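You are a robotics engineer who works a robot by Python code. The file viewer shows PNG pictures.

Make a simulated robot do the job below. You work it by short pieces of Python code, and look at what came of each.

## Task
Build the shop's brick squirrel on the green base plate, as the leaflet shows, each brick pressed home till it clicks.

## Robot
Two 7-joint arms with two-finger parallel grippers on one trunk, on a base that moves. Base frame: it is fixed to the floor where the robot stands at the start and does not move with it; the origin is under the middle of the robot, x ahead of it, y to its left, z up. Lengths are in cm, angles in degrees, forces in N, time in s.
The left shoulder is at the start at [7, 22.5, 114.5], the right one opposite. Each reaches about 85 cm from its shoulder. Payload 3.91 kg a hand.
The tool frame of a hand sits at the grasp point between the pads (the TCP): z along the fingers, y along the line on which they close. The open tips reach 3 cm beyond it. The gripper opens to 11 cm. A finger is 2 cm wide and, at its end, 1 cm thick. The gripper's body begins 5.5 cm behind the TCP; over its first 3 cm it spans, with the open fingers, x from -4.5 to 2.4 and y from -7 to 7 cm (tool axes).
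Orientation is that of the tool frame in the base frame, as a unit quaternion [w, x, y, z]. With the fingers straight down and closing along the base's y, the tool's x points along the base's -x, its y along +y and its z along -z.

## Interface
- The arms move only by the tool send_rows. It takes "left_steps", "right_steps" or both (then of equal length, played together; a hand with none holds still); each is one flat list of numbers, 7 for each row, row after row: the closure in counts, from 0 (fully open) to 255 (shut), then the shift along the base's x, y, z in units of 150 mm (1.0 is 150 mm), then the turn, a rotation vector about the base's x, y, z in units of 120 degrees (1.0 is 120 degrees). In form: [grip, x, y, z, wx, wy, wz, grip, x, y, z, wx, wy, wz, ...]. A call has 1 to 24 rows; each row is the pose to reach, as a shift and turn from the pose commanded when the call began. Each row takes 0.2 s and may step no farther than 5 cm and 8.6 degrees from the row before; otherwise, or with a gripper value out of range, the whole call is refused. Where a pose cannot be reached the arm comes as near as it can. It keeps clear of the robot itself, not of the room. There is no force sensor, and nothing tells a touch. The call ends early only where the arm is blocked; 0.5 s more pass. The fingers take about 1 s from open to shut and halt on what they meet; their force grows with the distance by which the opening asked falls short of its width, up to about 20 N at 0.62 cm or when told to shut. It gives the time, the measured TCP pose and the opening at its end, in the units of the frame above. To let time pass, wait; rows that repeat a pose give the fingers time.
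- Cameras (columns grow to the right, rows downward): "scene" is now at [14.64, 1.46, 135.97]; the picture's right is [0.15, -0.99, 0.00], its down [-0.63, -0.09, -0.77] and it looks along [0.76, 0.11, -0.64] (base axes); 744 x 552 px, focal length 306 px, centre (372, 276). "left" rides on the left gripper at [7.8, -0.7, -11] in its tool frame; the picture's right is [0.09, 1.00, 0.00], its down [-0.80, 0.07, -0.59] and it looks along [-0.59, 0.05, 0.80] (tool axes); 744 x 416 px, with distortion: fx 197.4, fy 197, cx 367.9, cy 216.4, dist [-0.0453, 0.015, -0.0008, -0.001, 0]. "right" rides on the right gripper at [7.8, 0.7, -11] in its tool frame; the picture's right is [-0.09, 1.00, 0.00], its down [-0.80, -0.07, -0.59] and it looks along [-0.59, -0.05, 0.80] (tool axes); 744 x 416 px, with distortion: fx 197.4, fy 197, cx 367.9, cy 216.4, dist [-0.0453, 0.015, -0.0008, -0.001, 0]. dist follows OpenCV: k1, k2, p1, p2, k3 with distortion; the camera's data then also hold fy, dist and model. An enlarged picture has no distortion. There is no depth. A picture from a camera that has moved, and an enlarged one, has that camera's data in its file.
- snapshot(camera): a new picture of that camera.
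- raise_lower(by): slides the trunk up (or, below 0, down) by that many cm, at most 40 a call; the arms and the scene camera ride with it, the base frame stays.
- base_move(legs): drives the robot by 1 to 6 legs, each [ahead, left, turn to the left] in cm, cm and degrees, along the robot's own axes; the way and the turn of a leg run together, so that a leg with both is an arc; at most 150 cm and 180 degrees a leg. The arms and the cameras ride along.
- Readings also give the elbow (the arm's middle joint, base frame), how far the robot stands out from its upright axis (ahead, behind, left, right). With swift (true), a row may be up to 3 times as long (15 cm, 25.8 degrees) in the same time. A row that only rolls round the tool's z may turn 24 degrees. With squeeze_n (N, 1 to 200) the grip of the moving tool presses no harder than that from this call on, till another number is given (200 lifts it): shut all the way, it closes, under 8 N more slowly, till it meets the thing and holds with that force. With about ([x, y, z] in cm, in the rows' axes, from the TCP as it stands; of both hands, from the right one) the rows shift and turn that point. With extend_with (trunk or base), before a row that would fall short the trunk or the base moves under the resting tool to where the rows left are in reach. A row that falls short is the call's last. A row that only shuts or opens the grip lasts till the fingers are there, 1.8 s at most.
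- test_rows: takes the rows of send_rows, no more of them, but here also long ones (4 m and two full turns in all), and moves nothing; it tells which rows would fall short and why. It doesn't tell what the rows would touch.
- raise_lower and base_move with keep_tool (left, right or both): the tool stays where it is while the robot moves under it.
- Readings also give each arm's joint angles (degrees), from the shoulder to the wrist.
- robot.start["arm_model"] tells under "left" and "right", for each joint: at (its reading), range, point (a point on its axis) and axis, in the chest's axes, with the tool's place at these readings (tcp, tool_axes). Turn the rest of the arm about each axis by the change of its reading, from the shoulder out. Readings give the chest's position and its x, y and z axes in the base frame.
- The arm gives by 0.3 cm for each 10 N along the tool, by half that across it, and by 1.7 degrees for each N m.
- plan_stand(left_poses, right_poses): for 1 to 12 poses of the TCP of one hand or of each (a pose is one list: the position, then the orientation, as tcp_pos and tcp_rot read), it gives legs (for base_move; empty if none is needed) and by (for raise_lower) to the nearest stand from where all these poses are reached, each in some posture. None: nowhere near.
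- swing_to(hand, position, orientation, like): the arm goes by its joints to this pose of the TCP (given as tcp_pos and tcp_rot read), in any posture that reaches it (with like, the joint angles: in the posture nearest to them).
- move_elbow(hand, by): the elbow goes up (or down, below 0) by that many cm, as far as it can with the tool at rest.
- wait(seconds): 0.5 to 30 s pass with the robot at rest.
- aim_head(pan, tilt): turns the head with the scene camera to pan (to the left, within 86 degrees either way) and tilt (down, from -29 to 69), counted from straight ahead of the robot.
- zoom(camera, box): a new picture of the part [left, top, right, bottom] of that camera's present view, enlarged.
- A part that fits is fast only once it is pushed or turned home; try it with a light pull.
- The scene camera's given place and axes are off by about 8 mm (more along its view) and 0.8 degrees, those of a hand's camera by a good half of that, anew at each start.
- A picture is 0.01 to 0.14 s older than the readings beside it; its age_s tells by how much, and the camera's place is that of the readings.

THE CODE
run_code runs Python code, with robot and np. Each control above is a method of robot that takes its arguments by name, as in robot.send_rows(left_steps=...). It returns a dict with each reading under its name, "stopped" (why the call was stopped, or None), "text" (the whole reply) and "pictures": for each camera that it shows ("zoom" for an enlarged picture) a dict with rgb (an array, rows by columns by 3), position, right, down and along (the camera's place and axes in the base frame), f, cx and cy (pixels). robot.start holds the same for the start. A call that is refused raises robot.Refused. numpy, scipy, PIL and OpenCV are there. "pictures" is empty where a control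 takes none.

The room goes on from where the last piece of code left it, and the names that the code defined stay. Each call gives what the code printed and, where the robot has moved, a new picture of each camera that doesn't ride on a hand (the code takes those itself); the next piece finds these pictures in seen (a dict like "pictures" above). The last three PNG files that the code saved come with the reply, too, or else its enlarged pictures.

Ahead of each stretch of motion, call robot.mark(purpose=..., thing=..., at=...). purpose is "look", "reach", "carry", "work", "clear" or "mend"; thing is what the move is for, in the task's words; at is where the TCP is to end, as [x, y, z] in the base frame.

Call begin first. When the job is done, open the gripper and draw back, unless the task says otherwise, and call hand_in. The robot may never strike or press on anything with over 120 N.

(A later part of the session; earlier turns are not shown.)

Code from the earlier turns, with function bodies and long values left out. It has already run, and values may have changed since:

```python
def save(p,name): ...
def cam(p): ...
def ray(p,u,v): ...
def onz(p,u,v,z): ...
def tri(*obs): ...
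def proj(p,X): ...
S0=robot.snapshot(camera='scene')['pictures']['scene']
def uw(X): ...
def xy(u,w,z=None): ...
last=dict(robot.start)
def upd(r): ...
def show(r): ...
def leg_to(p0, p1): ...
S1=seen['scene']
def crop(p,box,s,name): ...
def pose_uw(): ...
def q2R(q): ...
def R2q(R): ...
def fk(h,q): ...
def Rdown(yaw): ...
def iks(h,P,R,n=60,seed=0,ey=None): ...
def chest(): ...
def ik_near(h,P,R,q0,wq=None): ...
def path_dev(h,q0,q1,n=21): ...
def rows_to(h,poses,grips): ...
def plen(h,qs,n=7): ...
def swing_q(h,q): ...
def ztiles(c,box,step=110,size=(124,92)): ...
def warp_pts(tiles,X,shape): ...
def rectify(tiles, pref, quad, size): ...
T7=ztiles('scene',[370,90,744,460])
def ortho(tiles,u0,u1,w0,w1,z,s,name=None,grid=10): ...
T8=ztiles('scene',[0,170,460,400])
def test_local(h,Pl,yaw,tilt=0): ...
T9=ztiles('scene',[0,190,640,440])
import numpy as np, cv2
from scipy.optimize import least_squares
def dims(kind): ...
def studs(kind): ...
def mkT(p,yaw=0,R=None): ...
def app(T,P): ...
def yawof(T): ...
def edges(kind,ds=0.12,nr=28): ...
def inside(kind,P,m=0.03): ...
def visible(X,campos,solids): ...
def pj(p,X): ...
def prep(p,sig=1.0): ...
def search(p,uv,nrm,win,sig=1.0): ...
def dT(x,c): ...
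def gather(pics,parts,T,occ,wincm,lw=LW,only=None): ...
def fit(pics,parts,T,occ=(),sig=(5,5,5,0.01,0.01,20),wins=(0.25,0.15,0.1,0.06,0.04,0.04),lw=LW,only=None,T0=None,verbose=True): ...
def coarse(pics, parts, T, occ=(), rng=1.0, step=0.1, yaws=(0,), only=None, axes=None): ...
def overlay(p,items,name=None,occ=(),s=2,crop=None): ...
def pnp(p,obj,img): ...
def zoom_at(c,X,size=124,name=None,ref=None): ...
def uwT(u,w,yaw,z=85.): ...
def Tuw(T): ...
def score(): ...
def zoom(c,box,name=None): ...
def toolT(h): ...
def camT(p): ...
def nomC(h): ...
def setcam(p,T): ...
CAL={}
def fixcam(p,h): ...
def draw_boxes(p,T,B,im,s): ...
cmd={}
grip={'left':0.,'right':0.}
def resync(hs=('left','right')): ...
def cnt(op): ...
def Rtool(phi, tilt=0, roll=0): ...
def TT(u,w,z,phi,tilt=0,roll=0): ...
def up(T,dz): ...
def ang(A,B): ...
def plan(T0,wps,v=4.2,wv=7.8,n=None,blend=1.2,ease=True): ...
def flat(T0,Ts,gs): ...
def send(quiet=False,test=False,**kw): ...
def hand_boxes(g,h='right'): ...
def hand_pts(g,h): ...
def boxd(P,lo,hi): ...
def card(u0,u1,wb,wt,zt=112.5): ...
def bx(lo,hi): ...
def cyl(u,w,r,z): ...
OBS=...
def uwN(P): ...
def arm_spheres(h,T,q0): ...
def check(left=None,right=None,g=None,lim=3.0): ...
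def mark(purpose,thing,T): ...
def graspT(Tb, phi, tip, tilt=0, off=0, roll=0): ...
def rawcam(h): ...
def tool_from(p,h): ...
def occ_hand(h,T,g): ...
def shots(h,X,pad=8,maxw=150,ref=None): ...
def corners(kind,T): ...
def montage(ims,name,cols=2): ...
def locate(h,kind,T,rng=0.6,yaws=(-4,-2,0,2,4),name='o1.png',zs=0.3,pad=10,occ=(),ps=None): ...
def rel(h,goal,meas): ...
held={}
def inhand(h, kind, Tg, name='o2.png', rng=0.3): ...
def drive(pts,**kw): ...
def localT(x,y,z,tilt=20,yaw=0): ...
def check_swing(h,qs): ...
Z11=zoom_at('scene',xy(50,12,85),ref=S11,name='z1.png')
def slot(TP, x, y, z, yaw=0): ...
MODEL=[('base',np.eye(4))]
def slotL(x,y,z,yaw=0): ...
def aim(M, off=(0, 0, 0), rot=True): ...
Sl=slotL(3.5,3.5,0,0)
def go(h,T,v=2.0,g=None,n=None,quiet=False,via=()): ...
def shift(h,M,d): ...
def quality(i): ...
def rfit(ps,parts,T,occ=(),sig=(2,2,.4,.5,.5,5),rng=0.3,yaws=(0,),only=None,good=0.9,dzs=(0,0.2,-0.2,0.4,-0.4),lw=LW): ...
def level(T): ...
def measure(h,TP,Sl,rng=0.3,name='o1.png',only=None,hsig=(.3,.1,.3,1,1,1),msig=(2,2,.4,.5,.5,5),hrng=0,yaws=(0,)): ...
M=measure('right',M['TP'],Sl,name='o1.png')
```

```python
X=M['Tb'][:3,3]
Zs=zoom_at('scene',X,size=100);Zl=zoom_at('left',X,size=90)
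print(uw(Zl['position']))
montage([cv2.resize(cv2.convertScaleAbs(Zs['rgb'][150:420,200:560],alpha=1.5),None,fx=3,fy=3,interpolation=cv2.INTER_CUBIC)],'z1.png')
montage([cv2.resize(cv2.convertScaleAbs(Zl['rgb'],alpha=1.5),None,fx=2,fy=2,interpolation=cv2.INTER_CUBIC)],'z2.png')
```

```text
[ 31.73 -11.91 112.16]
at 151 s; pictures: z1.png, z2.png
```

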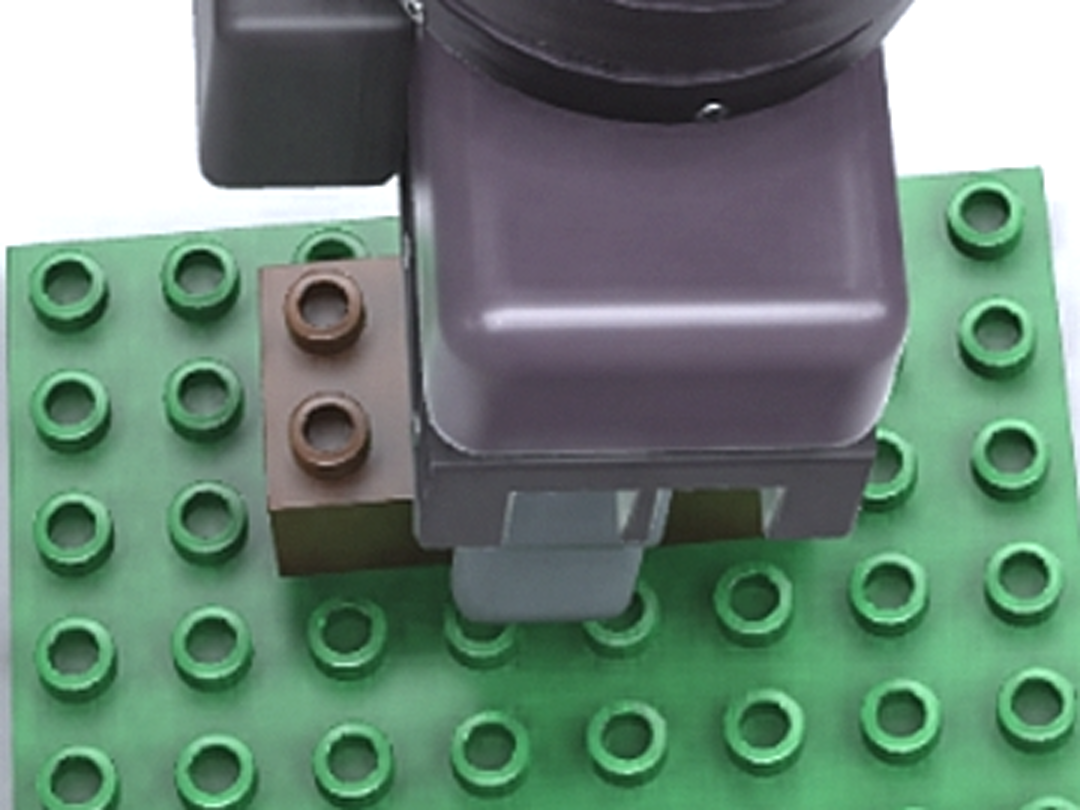

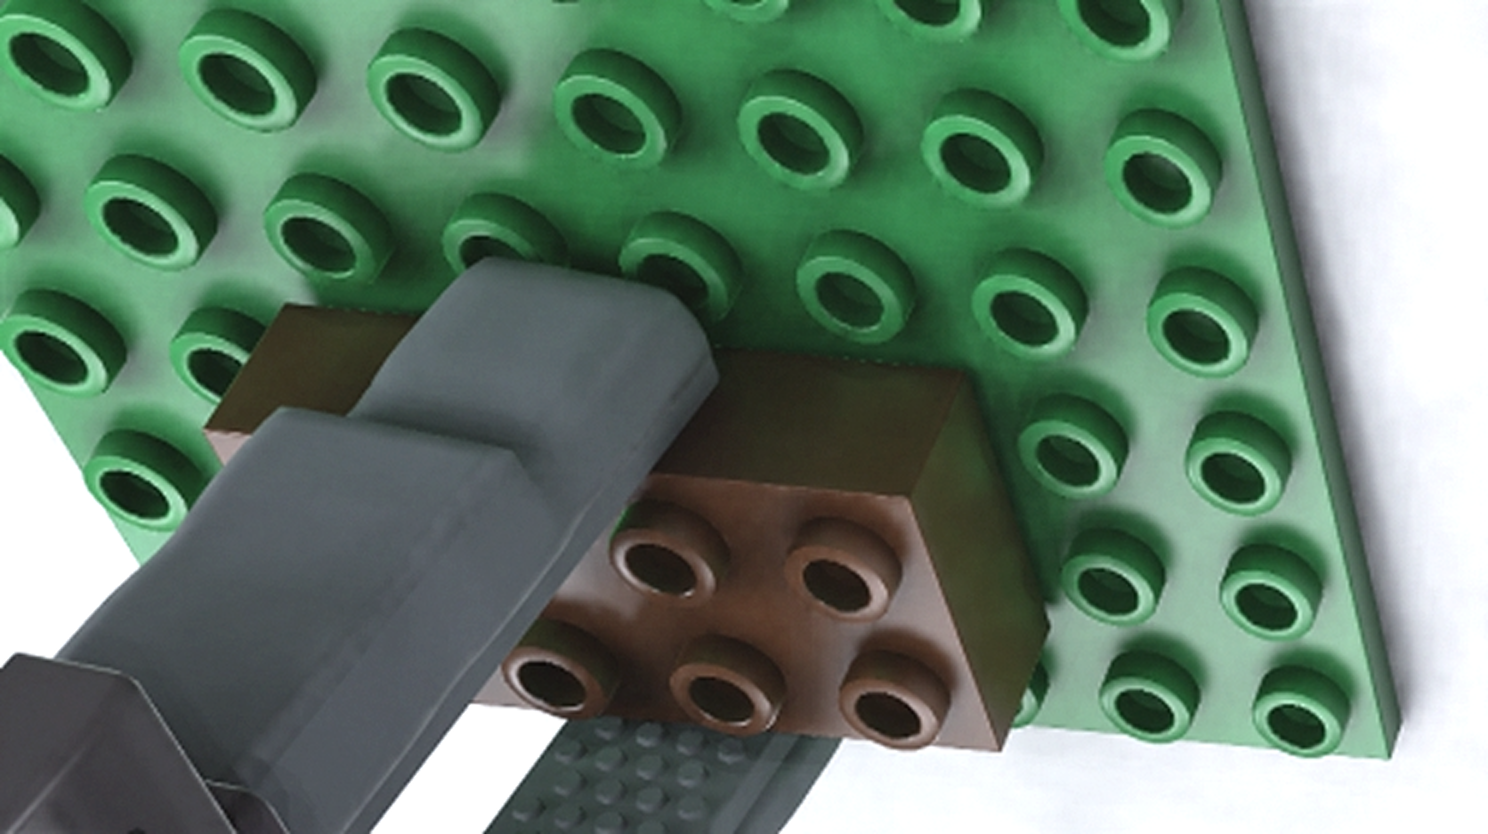

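```python
mark('mend','brown 2x4 brick: grip it higher',cmd['right'])
T1=shift('right',M,(0,0,1.25));T2=up(T1,0.5)
send(right=([shift('right',M,(0,0,0.7)),T1,T1,T2],[255,255,cnt(4.0),cnt(4.0)]))
ref=rawcam('right');Tt=tool_from(ref,'right')
held['right']=('b24',np.linalg.inv(Tt)@M['Tb'])
M=measure('right',M['TP'],Sl,name='o1.png',hrng=0.3,hsig=(1,1,.5,2,2,2))
print(held['right'][1][:3,3])
```

```text
right t 152.7 tcp [48.22 10.34 89.5 ] read-cmd [0.07 0.15 0.1 ] ang 0.32 open 4.01
held inl 0.93 n 865 slip [ 0.07 -0.24  0.08] [-0.05  0.14  0.55] | model inl 0.96 n 2141 [47.77  8.84 84.58 -1.22] tilt [ 0.17 -0.01]
   piece off its place (plate axes): [0.017, -0.001, 0.2] rot [-0.18 -0.29  0.01]
[-0.02 -0.13  3.97]
at 153 s; pictures: scene, o1.png
```

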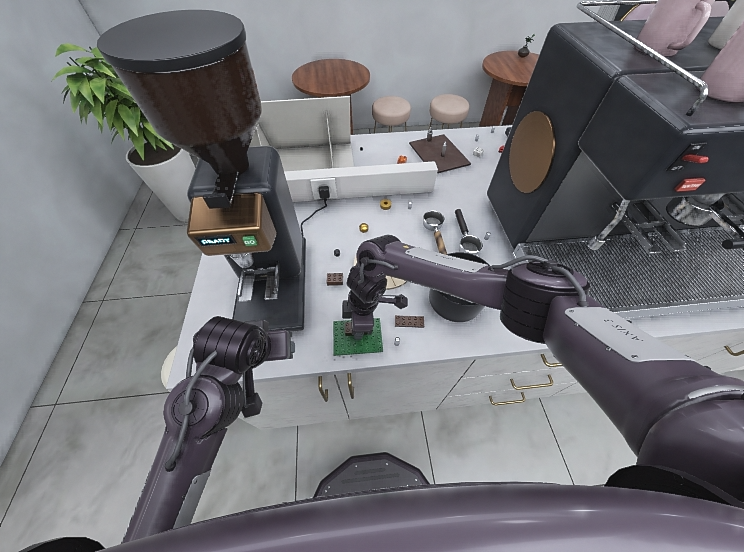

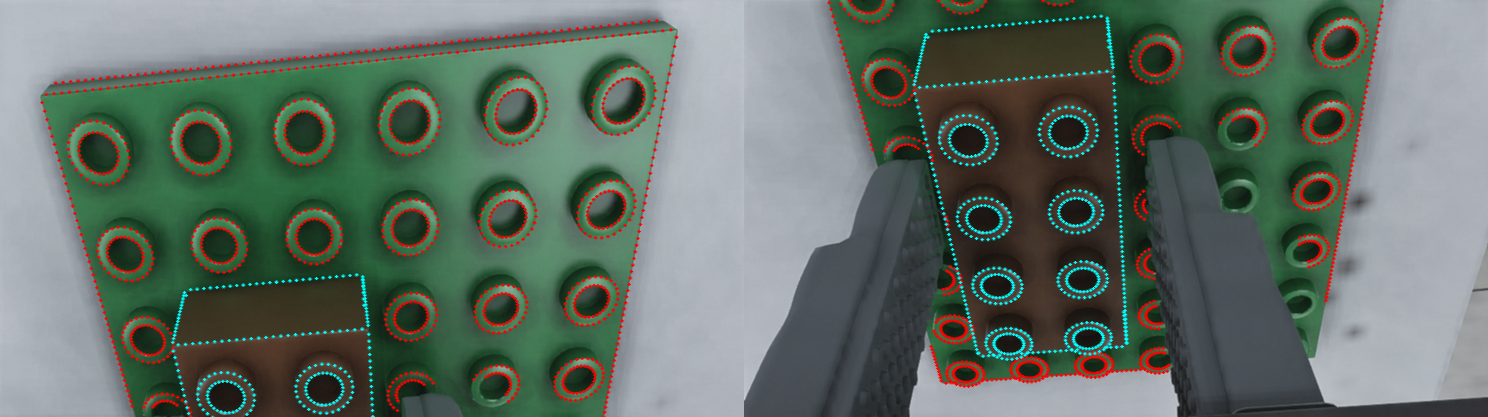

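```python
gT=graspT(M['Tb'],Tuw(M['Tb'])[3],1.1,tilt=8,off=0.0)
g=rel('right',gT,M['Tt'])
send(right=([g,g,g],[cnt(4.0),cnt(4.0),255]))
held['right']=('b24',np.linalg.inv(gT)@M['Tb'])
M=measure('right',M['TP'],Sl,name=None,hrng=0.2,hsig=(1,1,.5,2,2,2));print(held['right'][1][:3,3])
mark('work','press the brown 2x4 brick home',aim(M))
go('right',shift('right',M,(0,0,-1.0)),n=3)
M=measure('right',M['TP'],Sl,name='o1.png');print(held['right'][1][:3,3])
```

```text
right t 153.9 tcp [48.1  10.49 89.72] read-cmd [0.09 0.17 0.18] ang 0.20 open 3.08
held inl 0.96 n 775 slip [-0.01 -0.03  0.09] [0.25 0.2  0.02] | model inl 0.97 n 2149 [47.59  8.84 84.6  -1.18] tilt [ 0.14 -0.05]
   piece off its place (plate axes): [-0.003, 0.004, 0.182] rot [-0.09 -0.17  0.04]
[ 0.14 -0.03  4.18]
right t 154.8 tcp [48.13 10.4  89.63] read-cmd [0.12 0.08 1.09] ang 0.30 open 3.08
held inl 0.94 n 832 slip [-0.    0.   -0.01] [ 0.15 -0.13  0.02] | model inl 0.97 n 2177 [47.69  8.84 84.71 -1.23] tilt [ 0.19 -0.17]
   piece off its place (plate axes): [-0.004, 0.005, 0.012] rot [0.02 0.11 0.02]
[ 0.14 -0.03  4.17]
at 155 s; pictures: scene, o1.png
```

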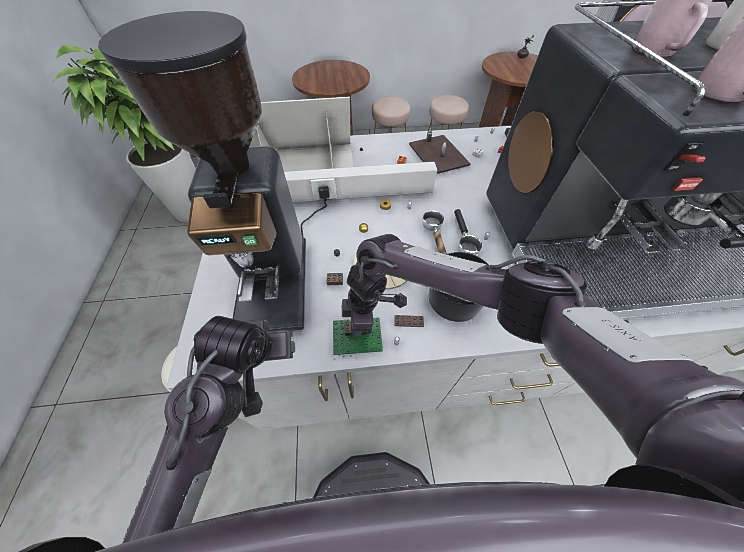

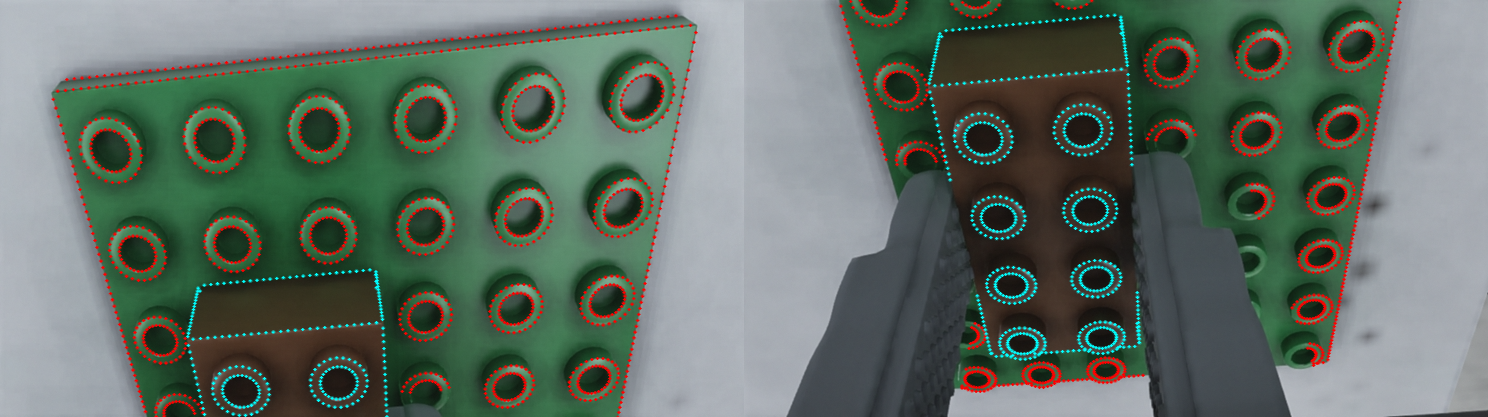

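```python
for h in CAL:
    CAL[h]=mkT([0,0,-0.28])@CAL[h]
    held[h]=(held[h][0],mkT([0,0,-0.28])@held[h][1])
ZT=85.0
mark('work','light pull on the brown 2x4 brick',cmd['right'])
TPb=up(M['TP'],0.28)
go('right',shift('right',M,(0,0,1.25)),n=3)
M=measure('right',up(TPb,0.3),Sl,name=None,msig=(2,2,.5,2,2,5));print(held['right'][1][:3,3])
```

```text
right t 155.8 tcp [48.18 10.51 90.02] read-cmd [0.17 0.2  0.23] ang 0.09 open 3.07
held inl 0.94 n 841 slip [ 0.01 -0.   -0.01] [-0.02  0.06  0.01] | model inl 0.96 n 2140 [47.86  8.96 85.33 -1.18] tilt [-0.05  0.2 ]
   piece off its place (plate axes): [0.003, 0.002, 0.015] rot [-0.    0.07  0.02]
[ 0.15 -0.03  3.88]
at 156 s; pictures: scene, 301_zoom.png, 302_zoom.png
```

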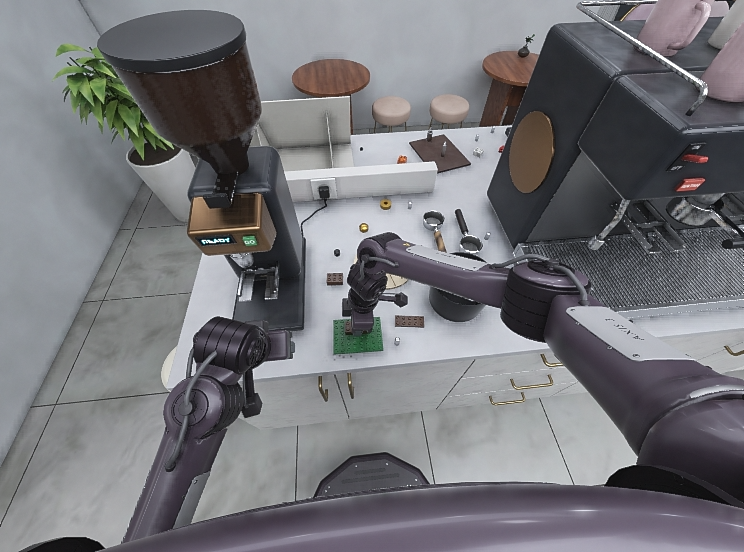

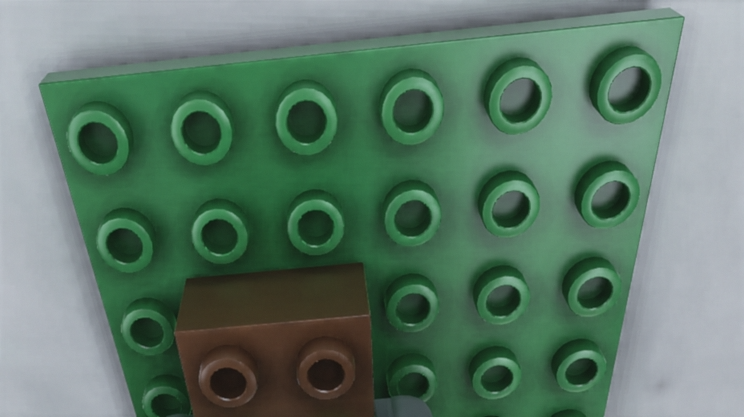

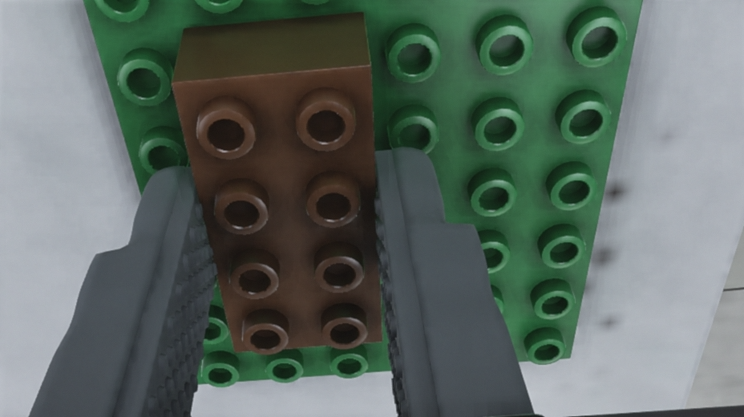

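```python
# scene camera correction from pieces measured by the hand cameras
Zk=zoom_at('scene',xy(72,15,90),size=130,name='z1.png')
Z23=zoom_at('scene',xy(42,28,86),size=100)
crop(S1,(490,280,640,390),5,'z2.png')
crop(S0,(395,175,485,255),8,'z3.png')
```

```text
at 156 s; pictures: z1.png, z2.png, z3.png
```

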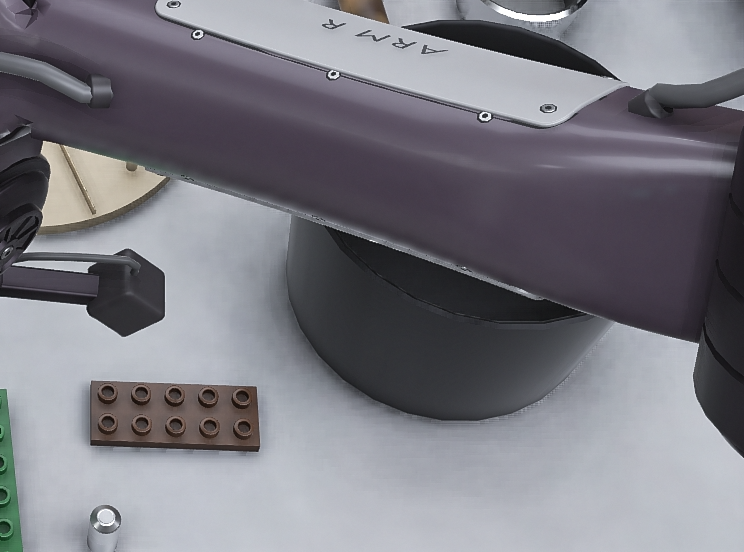

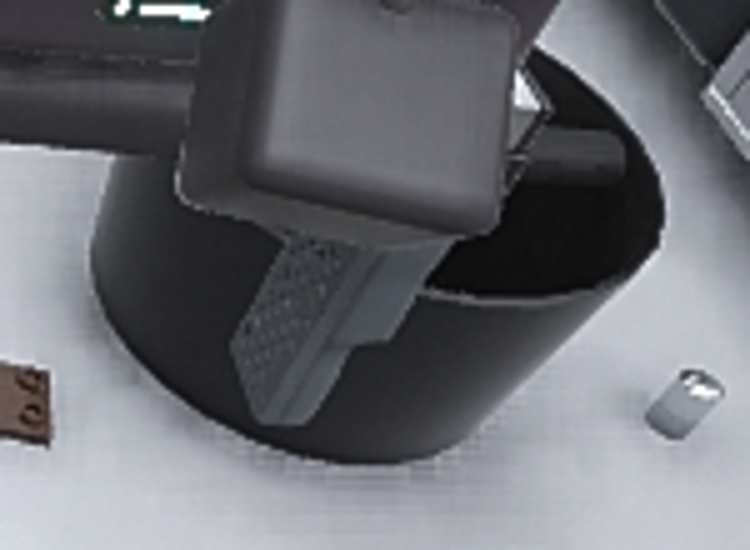

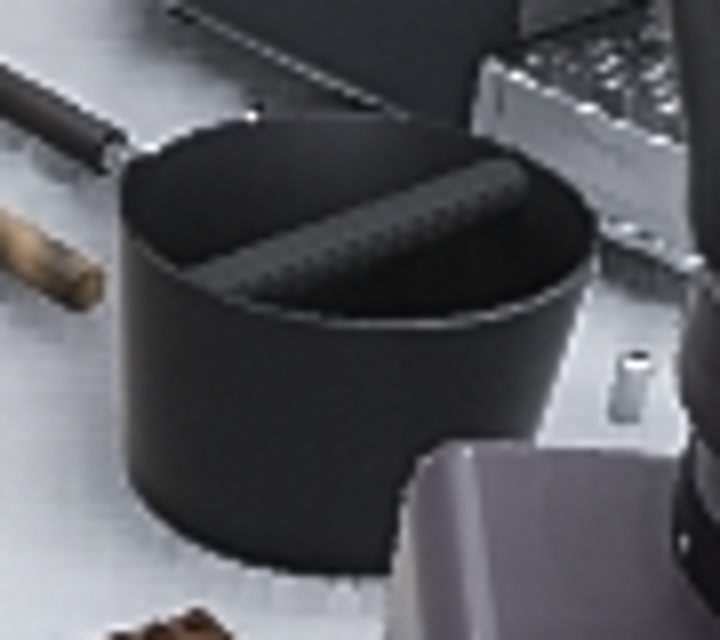

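```python
SCOBS=[]
def tile_of(tiles,X):
    best=None
    for p in tiles:
        u,v=pj(p,np.array(X));m=min(u,744-u,v,552-v)
        if best is None or m>best[0]: best=(m,p)
    return best[1]
def add_sc(p,kind,Ttrue,rng=1.5,Tinit=None):
    T,i=rfit([p],kind,Tinit if Tinit is not None else Ttrue,sig=(5,5,.3,.5,.5,5),rng=rng,yaws=(-2,0,2),dzs=(0,));print(kind,Tuw(T)-Tuw(Ttrue),round(i['inl'],2))
    SCOBS.append((p,corners(kind,Ttrue),pj(p,corners(kind,T))))
add_sc(Z11,'base',uwT(47.87,8.7,-0.85),rng=0.3,Tinit=uwT(47.85,7.65,0.1,85.3))
for tl in(T9,T8,T7):
    for k,T in(('b24',uwT(59.0,99.8,30.2)),('b22',uwT(71.2,82.6,-24.4))):
        add_sc(tile_of(tl,T[:3,3]),k,T)
def f(x):
    return np.r_[np.concatenate([(pj(setcam(p,camT(p)@dT(x,np.zeros(3))),X)-uv).ravel()/p['f']*80/0.4 for p,X,uv in SCOBS]),x/0.8]
s=least_squares(f,np.zeros(6),loss='soft_l1');SC=dT(s.x,np.zeros(3));print(s.x,np.abs(s.fun[:-6]).reshape(len(SCOBS),-1).mean(1)*0.4)
def fixs(p): return setcam(p,camT(p)@SC)
q=fixs(S0)
for z in(94,96,98):
    P=np.array([uw(onz(q,395+u/8,175+v/8,z)) for u,v in[(120,195),(200,280),(380,322),(540,290),(598,235),(480,135),(300,113)]])
    s=least_squares(lambda x:np.hypot(P[:,0]-x[0],P[:,1]-x[1])-x[2],[78,17,8]);print(z,s.x)
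q=fixs(Zk);P=np.array([uw(onz(q,u,v,85)) for u,v in[(287,280),(320,360),(400,410),(470,420),(540,400)]])
s=least_squares(lambda x:np.hypot(P[:,0]-x[0],P[:,1]-x[1])-x[2],[78,17,8]);print('base',s.x)
T25,i=rfit([q],'p25',uwT(62.8,12,-5),rng=1.2,yaws=range(-6,7,2),sig=(5,5,.1,.1,.1,9));print(Tuw(T25),i['inl'])
q2=fixs(Z23);T23,i=rfit([q2],'b23',uwT(42,27.5,0),rng=1.5,yaws=range(-6,7,2),sig=(5,5,.1,.1,.1,9));print(Tuw(T23),i['inl'])
montage([overlay(q,[('p25',T25)],s=1),overlay(q2,[('b23',T23)],s=1)],'o1.png')
```

```text
base [-0.02 -1.05  0.32  0.92] 1.0
b24 [-0.04  0.9   0.22  0.66] 1.0
b22 [0.28 1.25 0.05 0.84] 0.99
b24 [-0.39  1.55 -0.14  0.77] 0.99
b22 [-0.06  1.97 -0.22  0.85] 0.98
b24 [-0.53  0.24  0.22  0.67] 0.99
b22 [-0.02  0.45 -0.01  0.89] 0.98
[-0.88 -0.27  0.56  0.35  0.75  0.8 ] [0.06 0.06 0.11 0.05 0.06 0.02 0.07]
94 [80.44 21.05  8.82]
96 [77.29 18.21  8.4 ]
98 [74.14 15.36  7.98]
base [76.77 17.89  7.53]
[62.27 11.85 85.08 -8.05] 0.9790157118684807
[42.48 27.52 85.04 -3.52] 0.9458980816016828
at 156 s; pictures: o1.png
```

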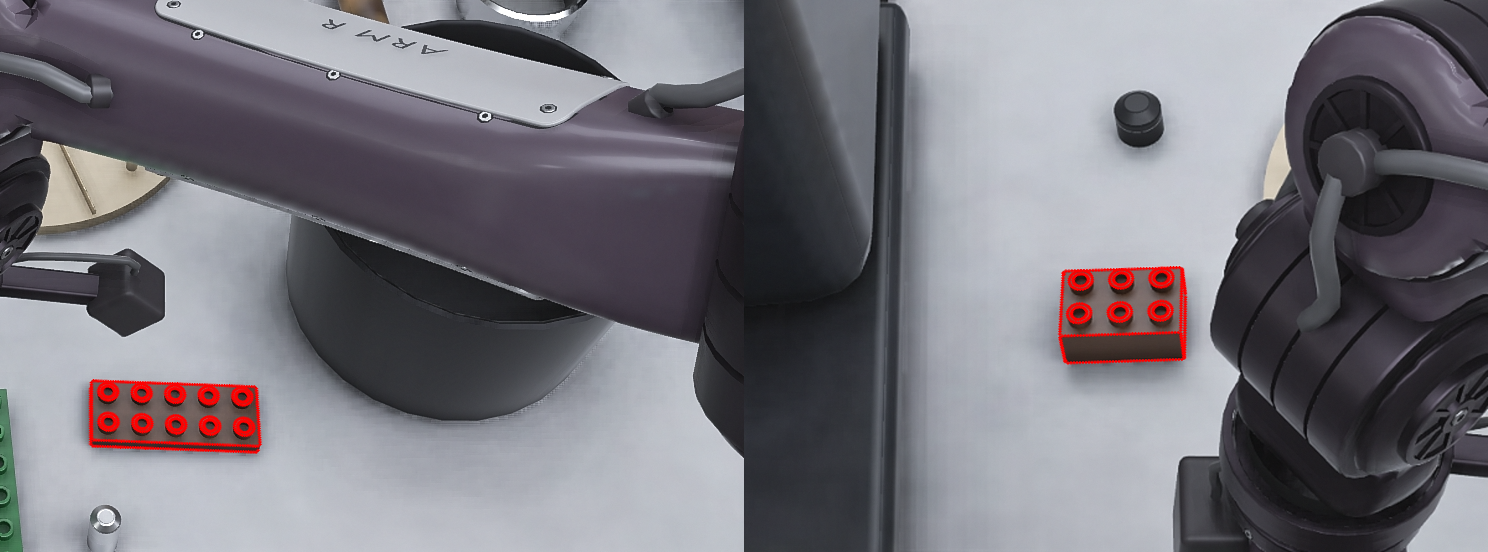

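```python
OBS['knock']=cyl(76.8,17.9,8.4,96.4)
MODEL.append(('b24',slotL(3.5,3.5,0,0)))
TP=level(M['TP']);TP[2,3]=ZT
mark('clear','brown 2x4 brick',up(cmd['right'],6))
Td=up(cmd['right'],-0.38)
send(right=([Td,Td],[255,cnt(5.0)]))
g25=graspT(T25,Tuw(T25)[3],0.12)
pR=plan(cmd['right'],[up(cmd['right'],4),up(g25,6),up(g25,2.5)])
Sl=slotL(3.5,1.5,0,0)
cands=[TP@slotL(3.5,1.5,0,y)@np.linalg.inv(held['left'][1]) for y in(0,180)];print([Tuw(t) for t in cands])
Sl=slotL(3.5,1.5,0,0)
Tg=TP@mkT([0,-0.5,0])@Sl@np.linalg.inv(held['left'][1])
pL=plan(cmd['left'],[up(Tg,8),up(Tg,2.2)]);pL=[cmd['left']]*2+pL
check(left=pL,right=pR);print(send(left=(pL,255),right=(pR,cnt(5.0)),test=True))
```

```text
right t 156.6 tcp [48.09 10.56 89.47] read-cmd [0.08 0.25 0.06] ang 0.09 open 4.94
[array([47.83,  7.33, 89.39, 88.76]), array([ 47.82,   7.39,  89.39, -91.24])]
rows 28 near: {'arms': (3.4, 18)} {'left': [14.0, -14.0, -33.0, 68.0, 55.0, -84.0, 158.0], 'right': [58.0, 24.0, -85.0, 62.0, -68.0, -22.0, 41.0]}
left hand would fall short: row 23, 24 (row 23: the arm would meet the robot's body; short by 1.9 cm and 0.0 degrees; the last pose is in reach with the trunk moved by -30.0 cm; with extend_with the robot looks for a place from which the rows are in reach)
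at 157 s; pictures: scene
```

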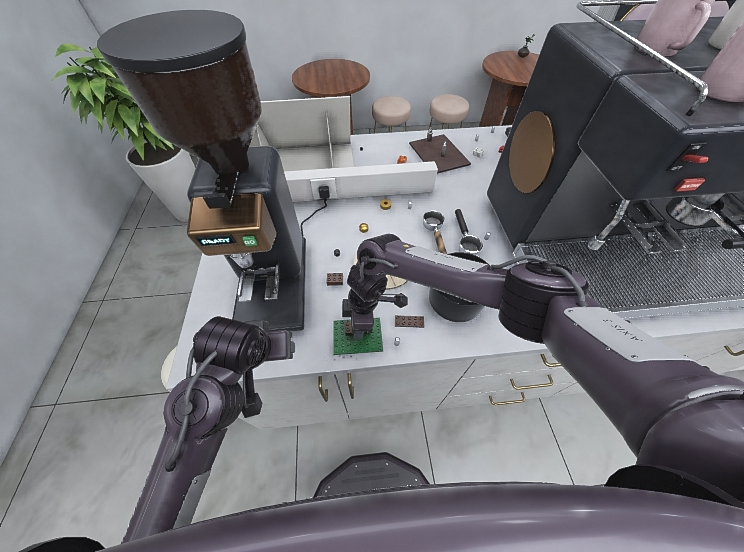

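```python
def pick_slot(h,TP,x,y,z,yaws,phi):
    best=None
    for yw in yaws:
        Sl=slotL(x,y,z,yw);d=abs((Tuw(TP@Sl@np.linalg.inv(held[h][1]))[3]-phi+180)%360-180)
        if best is None or d<best[0]: best=(d,Sl)
    return best[1]
Sl=pick_slot('left',TP,3.5,1.5,0,(0,180),-90)
Tg=TP@mkT([0,-0.5,0])@Sl@np.linalg.inv(held['left'][1])
pL=plan(cmd['left'],[up(Tg,7),up(Tg,2.0)]);pL=[cmd['left']]*3+pL
check(left=pL,right=pR);t=send(left=(pL,255),right=(pR,cnt(5.0)),test=True);print(t)
if t.startswith('every'):
    mark('carry','second brown 2x4 brick (step 2)',Tg)
    send(left=(pL,255),right=(pR,cnt(5.0)))
    M=measure('left',TP,Sl,rng=0.5)
```

```text
rows 11 near: {'arms': (4.2, 9)} {'left': [12.0, -7.0, -29.0, 75.0, 0.0, -89.0, 28.0], 'right': [58.0, 24.0, -85.0, 62.0, -68.0, -22.0, 41.0]}
every row is in reach
left t 159.9 tcp [47.89  6.76 91.3 ] read-cmd [ 0.08 -0.13 -0.09] ang 0.18 open 6.27
right t 159.9 tcp [62.51 11.84 90.71] read-cmd [ 0.24 -0.01  0.01] ang 0.23 open 4.94
held inl 0.88 n 1162 slip [ 0. -0.  0.] [-0.02 -0.01 -0.06] | model inl 0.96 n 2493 [47.76  9.1  85.18 -0.94] tilt [-0.09 -0.23]
   piece off its place (plate axes): [0.143, -0.722, 1.825] rot [-0.19 -0.05  0.07]
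at 160 s; pictures: scene, o1.png
```

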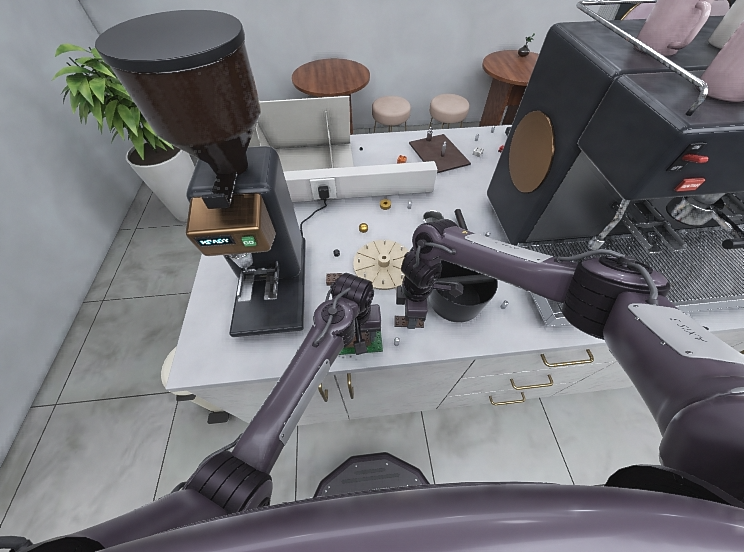

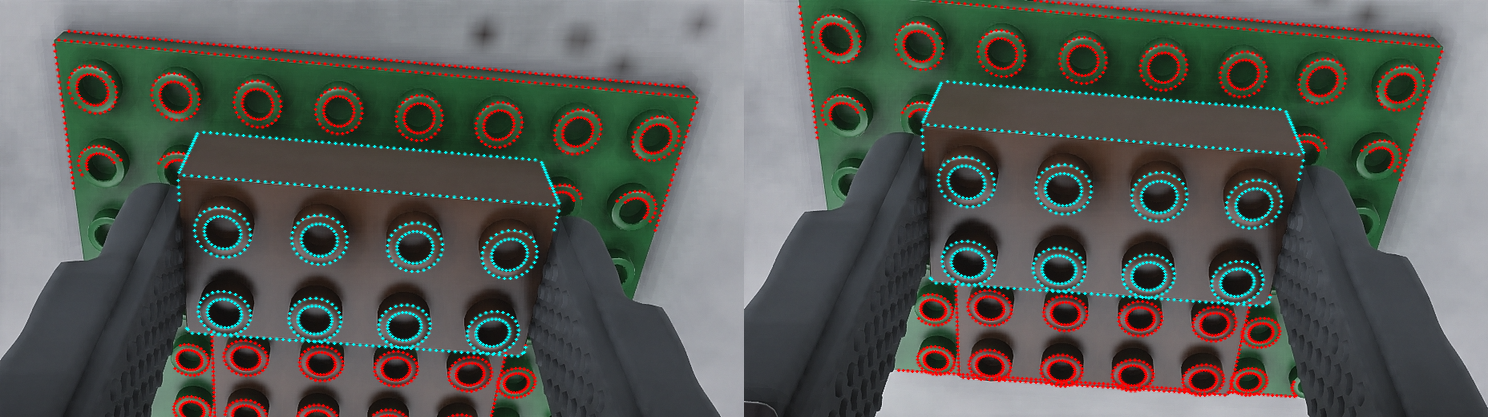

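```python
def seat(h,M,off=(0,0),hover=0.65,only=None,name='o1.png',**kw):
    Sl=M['Sl']
    go(h,aim(M,(off[0],off[1],hover)),quiet=True)
    M=measure(h,M['TP'],Sl,name=name,only=only,**kw)
    for k in range(3):
        if M['ip']['inl']<0.75 or M['ib']['inl']<0.7: print('poor fit');return M,False
        e=M['e']
        if np.abs(M['er']).max()>0.9 or np.abs(e[:2]).max()>0.2:
            go(h,aim(M,(0,0,0.6)),quiet=True)
        else:
            T1=shift(h,M,(-e[0],-e[1],max(0.5-e[2],-0.1)+(0.2 if k and e[2]<0.47 else 0)))
            T2=shift(h,M,(-e[0],-e[1],0.22-e[2]+(0.2 if k and e[2]<0.47 else 0)))
            send(quiet=True,**{h:([T1,(T1+T2)/2,T2],None)})
        M=measure(h,M['TP'],Sl,name=name,only=only,**kw)
        if M['e'][2]<0.385 and np.abs(M['e'][:2]).max()<0.045: return M,True
    return M,False
def press(h,M,depth=0.8,only=None,name='o1.png',**kw):
    d=M['e'][2]+depth
    go(h,shift(h,M,(0,0,-d)),n=3)
    M2=measure(h,M['TP'],M['Sl'],name=name,only=only,**kw);M2['give']=depth+M2['e'][2];return M2
M,ok=seat('left',M,off=(0,-0.05))
if ok:
    mark('work','press the second brown 2x4 brick home',cmd['left'])
    M=press('left',M)
```

```text
held inl 0.90 n 2301 slip [-0.   -0.    0.01] [0.01 0.03 0.03] | model inl 0.96 n 4447 [47.95  9.12 85.09 -1.  ] tilt [-0.09 -0.15]
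   piece off its place (plate axes): [-0.166, -0.003, 0.782] rot [-0.25 -0.05  0.02]
held inl 0.90 n 2314 slip [-0. -0. -0.] [ 0.05 -0.06  0.02] | model inl 0.97 n 4105 [47.92  9.23 85.16 -0.95] tilt [-0.18 -0.22]
   piece off its place (plate axes): [0.0, 0.022, 0.339] rot [-0.2  -0.12  0.  ]
left t 162.6 tcp [47.79  7.57 89.38] read-cmd [-0.05  0.    0.86] ang 0.25 open 6.29
held inl 0.92 n 2333 slip [ 0.01  0.01 -0.02] [-0.19  0.14 -0.05] | model inl 0.96 n 3760 [47.87  9.14 85.11 -0.86] tilt [-0.14 -0.22]
   piece off its place (plate axes): [-0.002, 0.018, -0.009] rot [-0.19  0.1   0.05]
at 163 s; pictures: scene, o1.png
```

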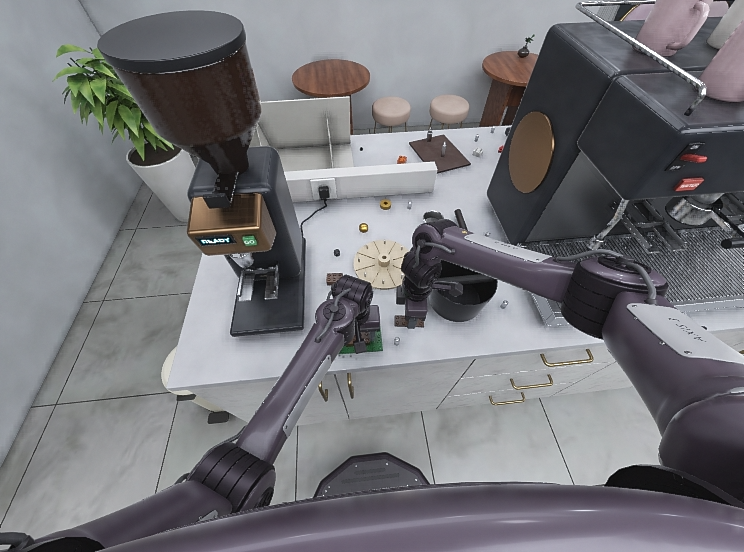

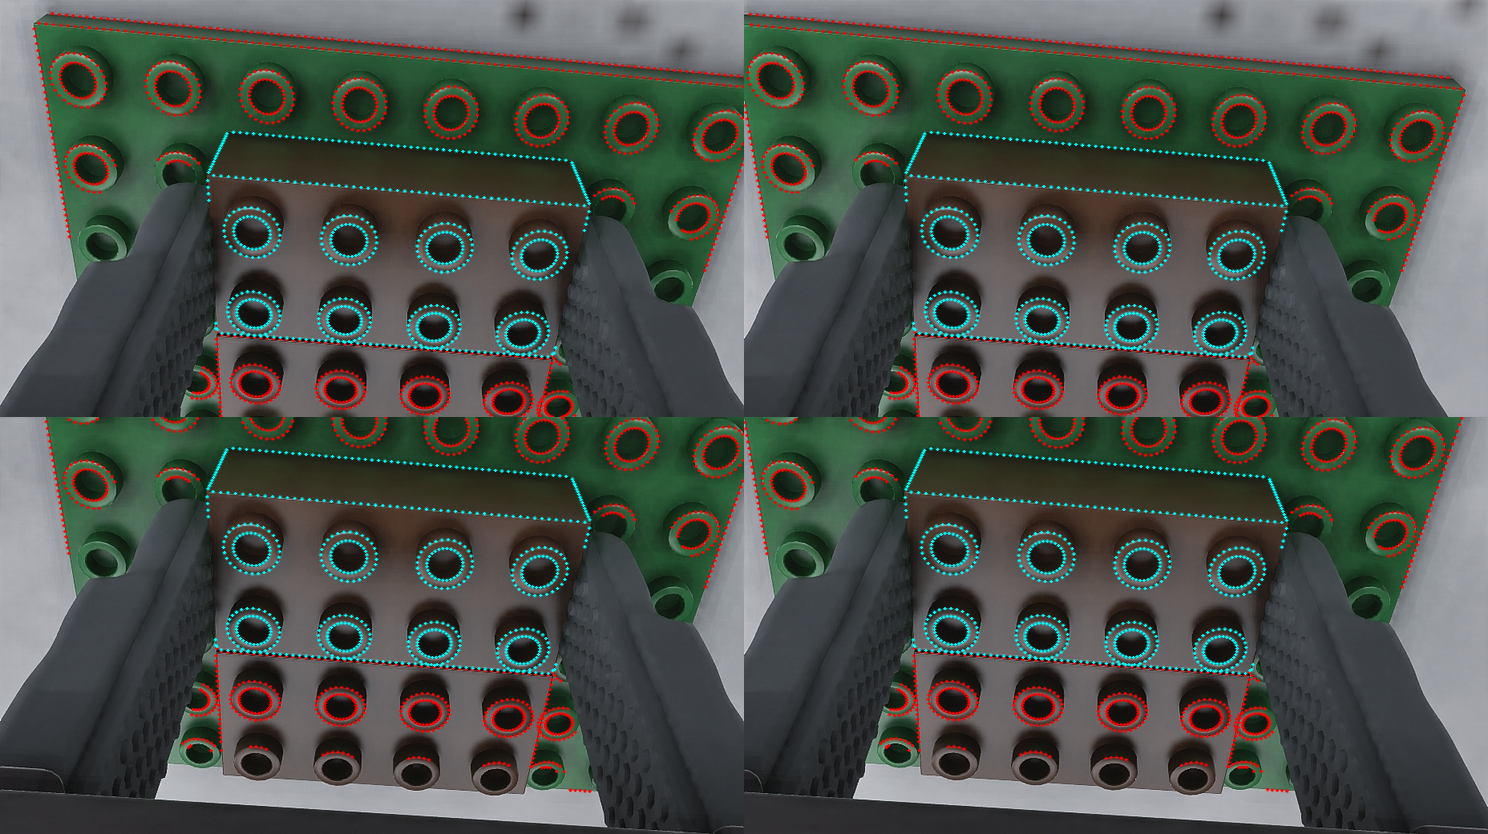

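```python
T25=locate('right','p25',T25,rng=0.4,yaws=(-1,0,1),name='o2.png')
meas=tool_from(locate.ps[0],'right')
g25=graspT(T25,Tuw(T25)[3],0.15);g=rel('right',g25,meas)
mark('reach','brown 2x5 plate',g25)
pR=plan(cmd['right'],[g],v=1.5);pL=plan(cmd['left'],[up(cmd['left'],1.6)],n=len(pR))
send(right=(pR,None),left=(pL,255))
M=measure('left',up(M['TP'],0.75),M['Sl'],name=None,msig=(2,2,.5,2,2,5))
T25b=locate('right','p25',T25,rng=0.3,yaws=(0,),name='o2.png')
print('2x5 in tool',(np.linalg.inv(tool_from(locate.ps[0],'right'))@T25b)[:3,3])
```

```text
fit n=1646 med=0.23px inl=0.98 sd [0.   0.01 0.01 0.13 0.15 0.04] moved [-0.07  0.08 -0.14 -0.01  0.28  0.08]
p25 at [62.17 11.71 84.94 -7.96]
left t 163.8 tcp [47.81  7.45 90.12] read-cmd [-0.04 -0.12 -0.  ] ang 0.38 open 6.25
right t 163.8 tcp [62.11 11.78 88.2 ] read-cmd [0.17 0.01 0.13] ang 0.20 open 4.94
held inl 0.92 n 2101 slip [ 0.01 -0.   -0.  ] [ 0.02  0.06 -0.  ] | model inl 0.97 n 3690 [47.68  9.16 85.69 -0.99] tilt [-0.01 -0.07]
   piece off its place (plate axes): [-0.001, 0.014, -0.006] rot [-0.25  0.08  0.05]
fit n=1568 med=0.26px inl=0.96 sd [0.   0.01 0.01 0.12 0.13 0.03] moved [ 0.02  0.06 -0.06 -0.09  0.06  0.05]
p25 at [62.28 11.77 84.88 -7.92]
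2x5 in tool [0.02 0.09 3.25]
at 164 s; pictures: scene, o2.png
```

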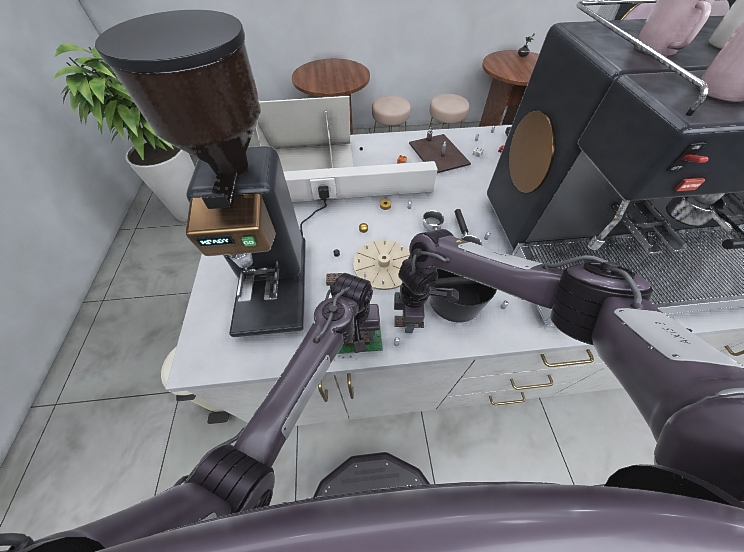

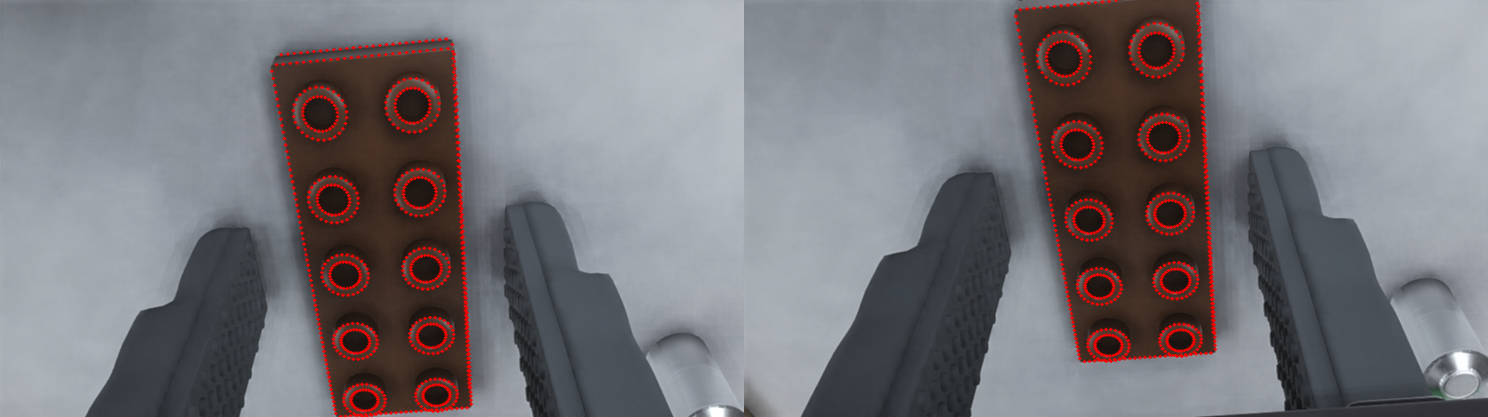

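```python
ModelInHand=np.linalg.inv(M['Tt'])@M['TP']
MODEL.append(('b24',M['Sl']))
g=up(cmd['right'],-0.12)
send(right=([g,g],[grip['right'],255]))
mark('carry','base plate with step 2, and the 2x5 plate',TT(42,27,92,0))
pL=plan(cmd['left'],[up(cmd['left'],6),localT(36,19,-39)])
pR=plan(cmd['right'],[up(cmd['right'],5),TT(58,12,96,-4)])
check(left=pL,right=pR);t=send(left=(pL,255),right=(pR,255),test=True);print(t)
if t.startswith('every'):
    send(left=(pL,255),right=(pR,255));print(last['left_joint angles'],last['right_joint angles'])
    Tn=inhand('right','p25',mkT([0,0,3.13],R=np.diag([1.,-1,-1])))
```

```text
right t 165.0 tcp [61.94 11.89 88.03] read-cmd [0.01 0.12 0.08] ang 0.23 open 3.08
rows 9 near: {'arms': (3.3, 1)} {'left': [-27.0, 10.0, -9.0, 131.0, -2.0, -83.0, 15.0], 'right': [61.0, 20.0, -82.0, 66.0, -76.0, -23.0, 46.0]}
every row is in reach
left t 168.0 tcp [ 29.32  -2.94 103.05] read-cmd [ 0.21 -0.16 -0.21] ang 0.41 open 6.25
right t 168.0 tcp [57.73 11.96 96.2 ] read-cmd [-0.27 -0.04  0.2 ] ang 0.25 open 3.08
[-27.6, 10.7, -9.7, 131.6, -0.3, -83.1, 14.9] [62.2, 20.5, -82.9, 67.3, -76.2, -22.8, 46.8]
fit n=1451 med=0.28px inl=0.98 sd [0.   0.01 0.01 0.14 0.15 0.03] moved [-0.   -0.02  0.06 -0.15  0.34  0.02]
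in hand [ 0.04 -0.03  3.07] change [ 0.04 -0.03 -0.06] [-0.36 -0.09 -0.02]
at 168 s; pictures: scene, o2.png
```

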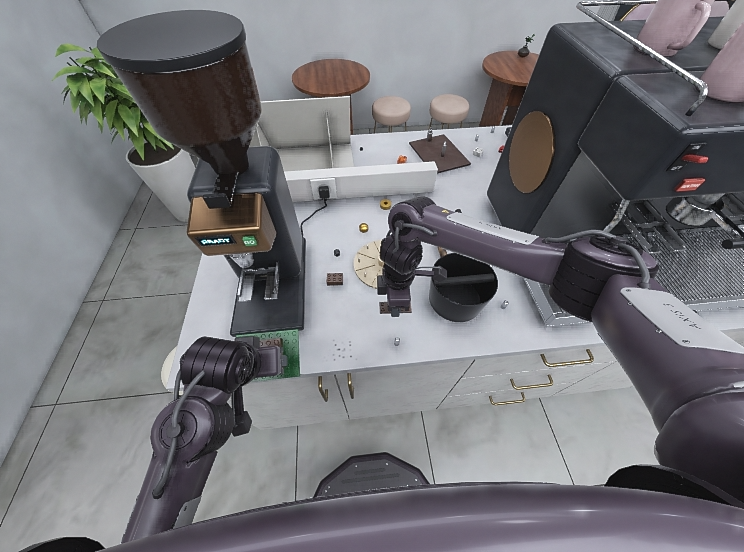

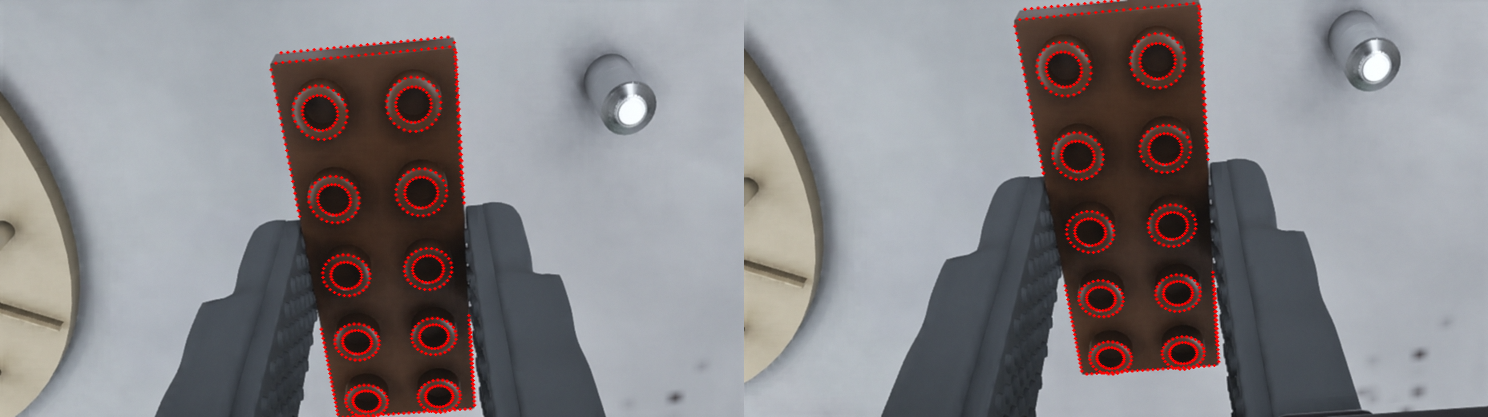

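```python
drive([(34,-31,90)])
y23=Tuw(T23)[3]
Tst=T23@mkT([0.8,0,1.92+0.44])      # half a stud along, so it rests on the stud tops and can't click
Tg=Tst@np.linalg.inv(held['right'][1])
pR=plan(cmd['right'],[up(Tg,4),up(Tg,2.0)]);check(right=pR);t=send(right=(pR,255),test=True);print(t)
if t.startswith('every'):
    send(right=(pR,255));print(last['right_joint angles'])
    ref=rawcam('right');Tt=tool_from(ref,'right')
    T23b=locate('right','b23',T23,rng=0.4,yaws=(-1,0,1),occ=[('p25',Tt@held['right'][1])])
```

```text
drive None 179.2 [ 33.58 -31.32  90.  ]
rows 4 near: {} {'left': [-27.0, 10.0, -10.0, 131.0, -0.0, -83.0, 15.0], 'right': [65.0, -1.0, -88.0, 22.0, -67.0, -11.0, 24.0]}
every row is in reach
right t 181.0 tcp [43.37 27.4  92.37] read-cmd [ 0.14 -0.02 -0.09] ang 0.18 open 3.08
[65.0, 0.6, -87.0, 25.1, -67.7, -12.9, 24.7]
fit n=28 med=0.69px inl=0.98 sd [0.1  0.09 0.29 0.3  0.3  1.82] moved [ 0.04  0.06  0.02 -0.02  0.01  0.84]
b23 at [42.5  27.02 85.06 -3.68]
at 181 s; pictures: scene, o1.png
```

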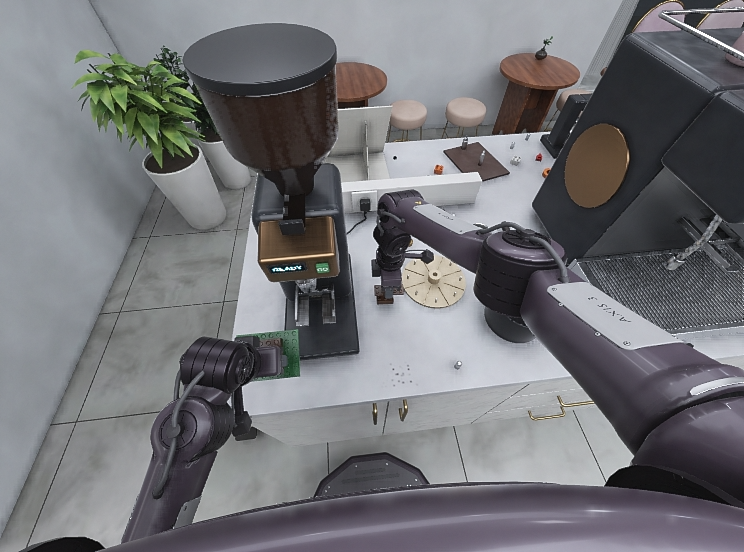

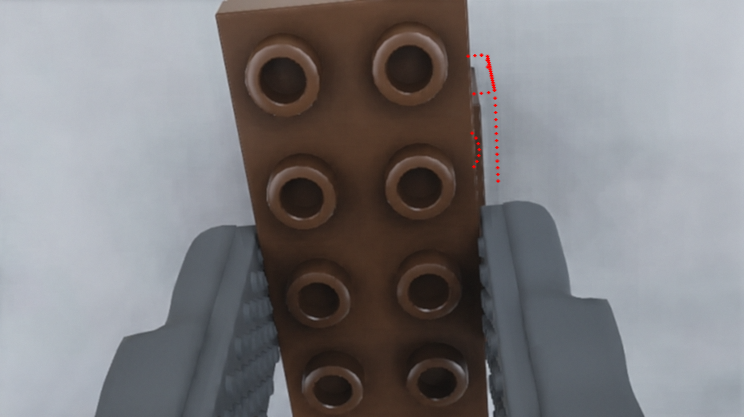

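```python
Zs=fixs(zoom_at('scene',T23[:3,3]+[0,0,2],size=80));Zl=fixcam(zoom_at('left',T23[:3,3]+[0,0,2],size=80),'left')
Tb=Tt@held['right'][1]
hocc=[(b,Tt) for b in hand_boxes(3.1)]
out=[]
for p in(Zs,Zl):
    Ta,i=rfit([p],'b23',T23,occ=hocc+[('p25',Tb)],rng=0.5,sig=(1,1,.1,.1,.1,3))
    Tc,j=rfit([p],'p25',Tb,occ=hocc,rng=0.5,sig=(1,1,.1,.3,.3,3))
    print(Tuw(Ta),i['inl'],i['n'],Tuw(Tc),j['inl'],j['n'],(np.linalg.inv(Ta)@Tc)[:3,3]);out.append(overlay(p,[('b23',Ta),('p25',Tc)],occ=hocc,s=1))
montage(out,'o1.png');print(Tuw(T23),Tuw(Tb))
```

```text
[42.49 27.44 85.05 -3.28] 0.9419973959211491 221 [43.46 27.56 89.47 -3.53] 0.8914435166282403 341 [0.96 0.17 4.43]
[42.45 27.6  84.99 -3.22] 0.8590965715532941 437 [43.47 27.77 89.36 -3.92] 0.9231802452692244 452 [1.01 0.23 4.37]
[42.48 27.52 85.04 -3.52] [43.32 27.44 89.41 -3.55]
at 181 s; pictures: o1.png
```

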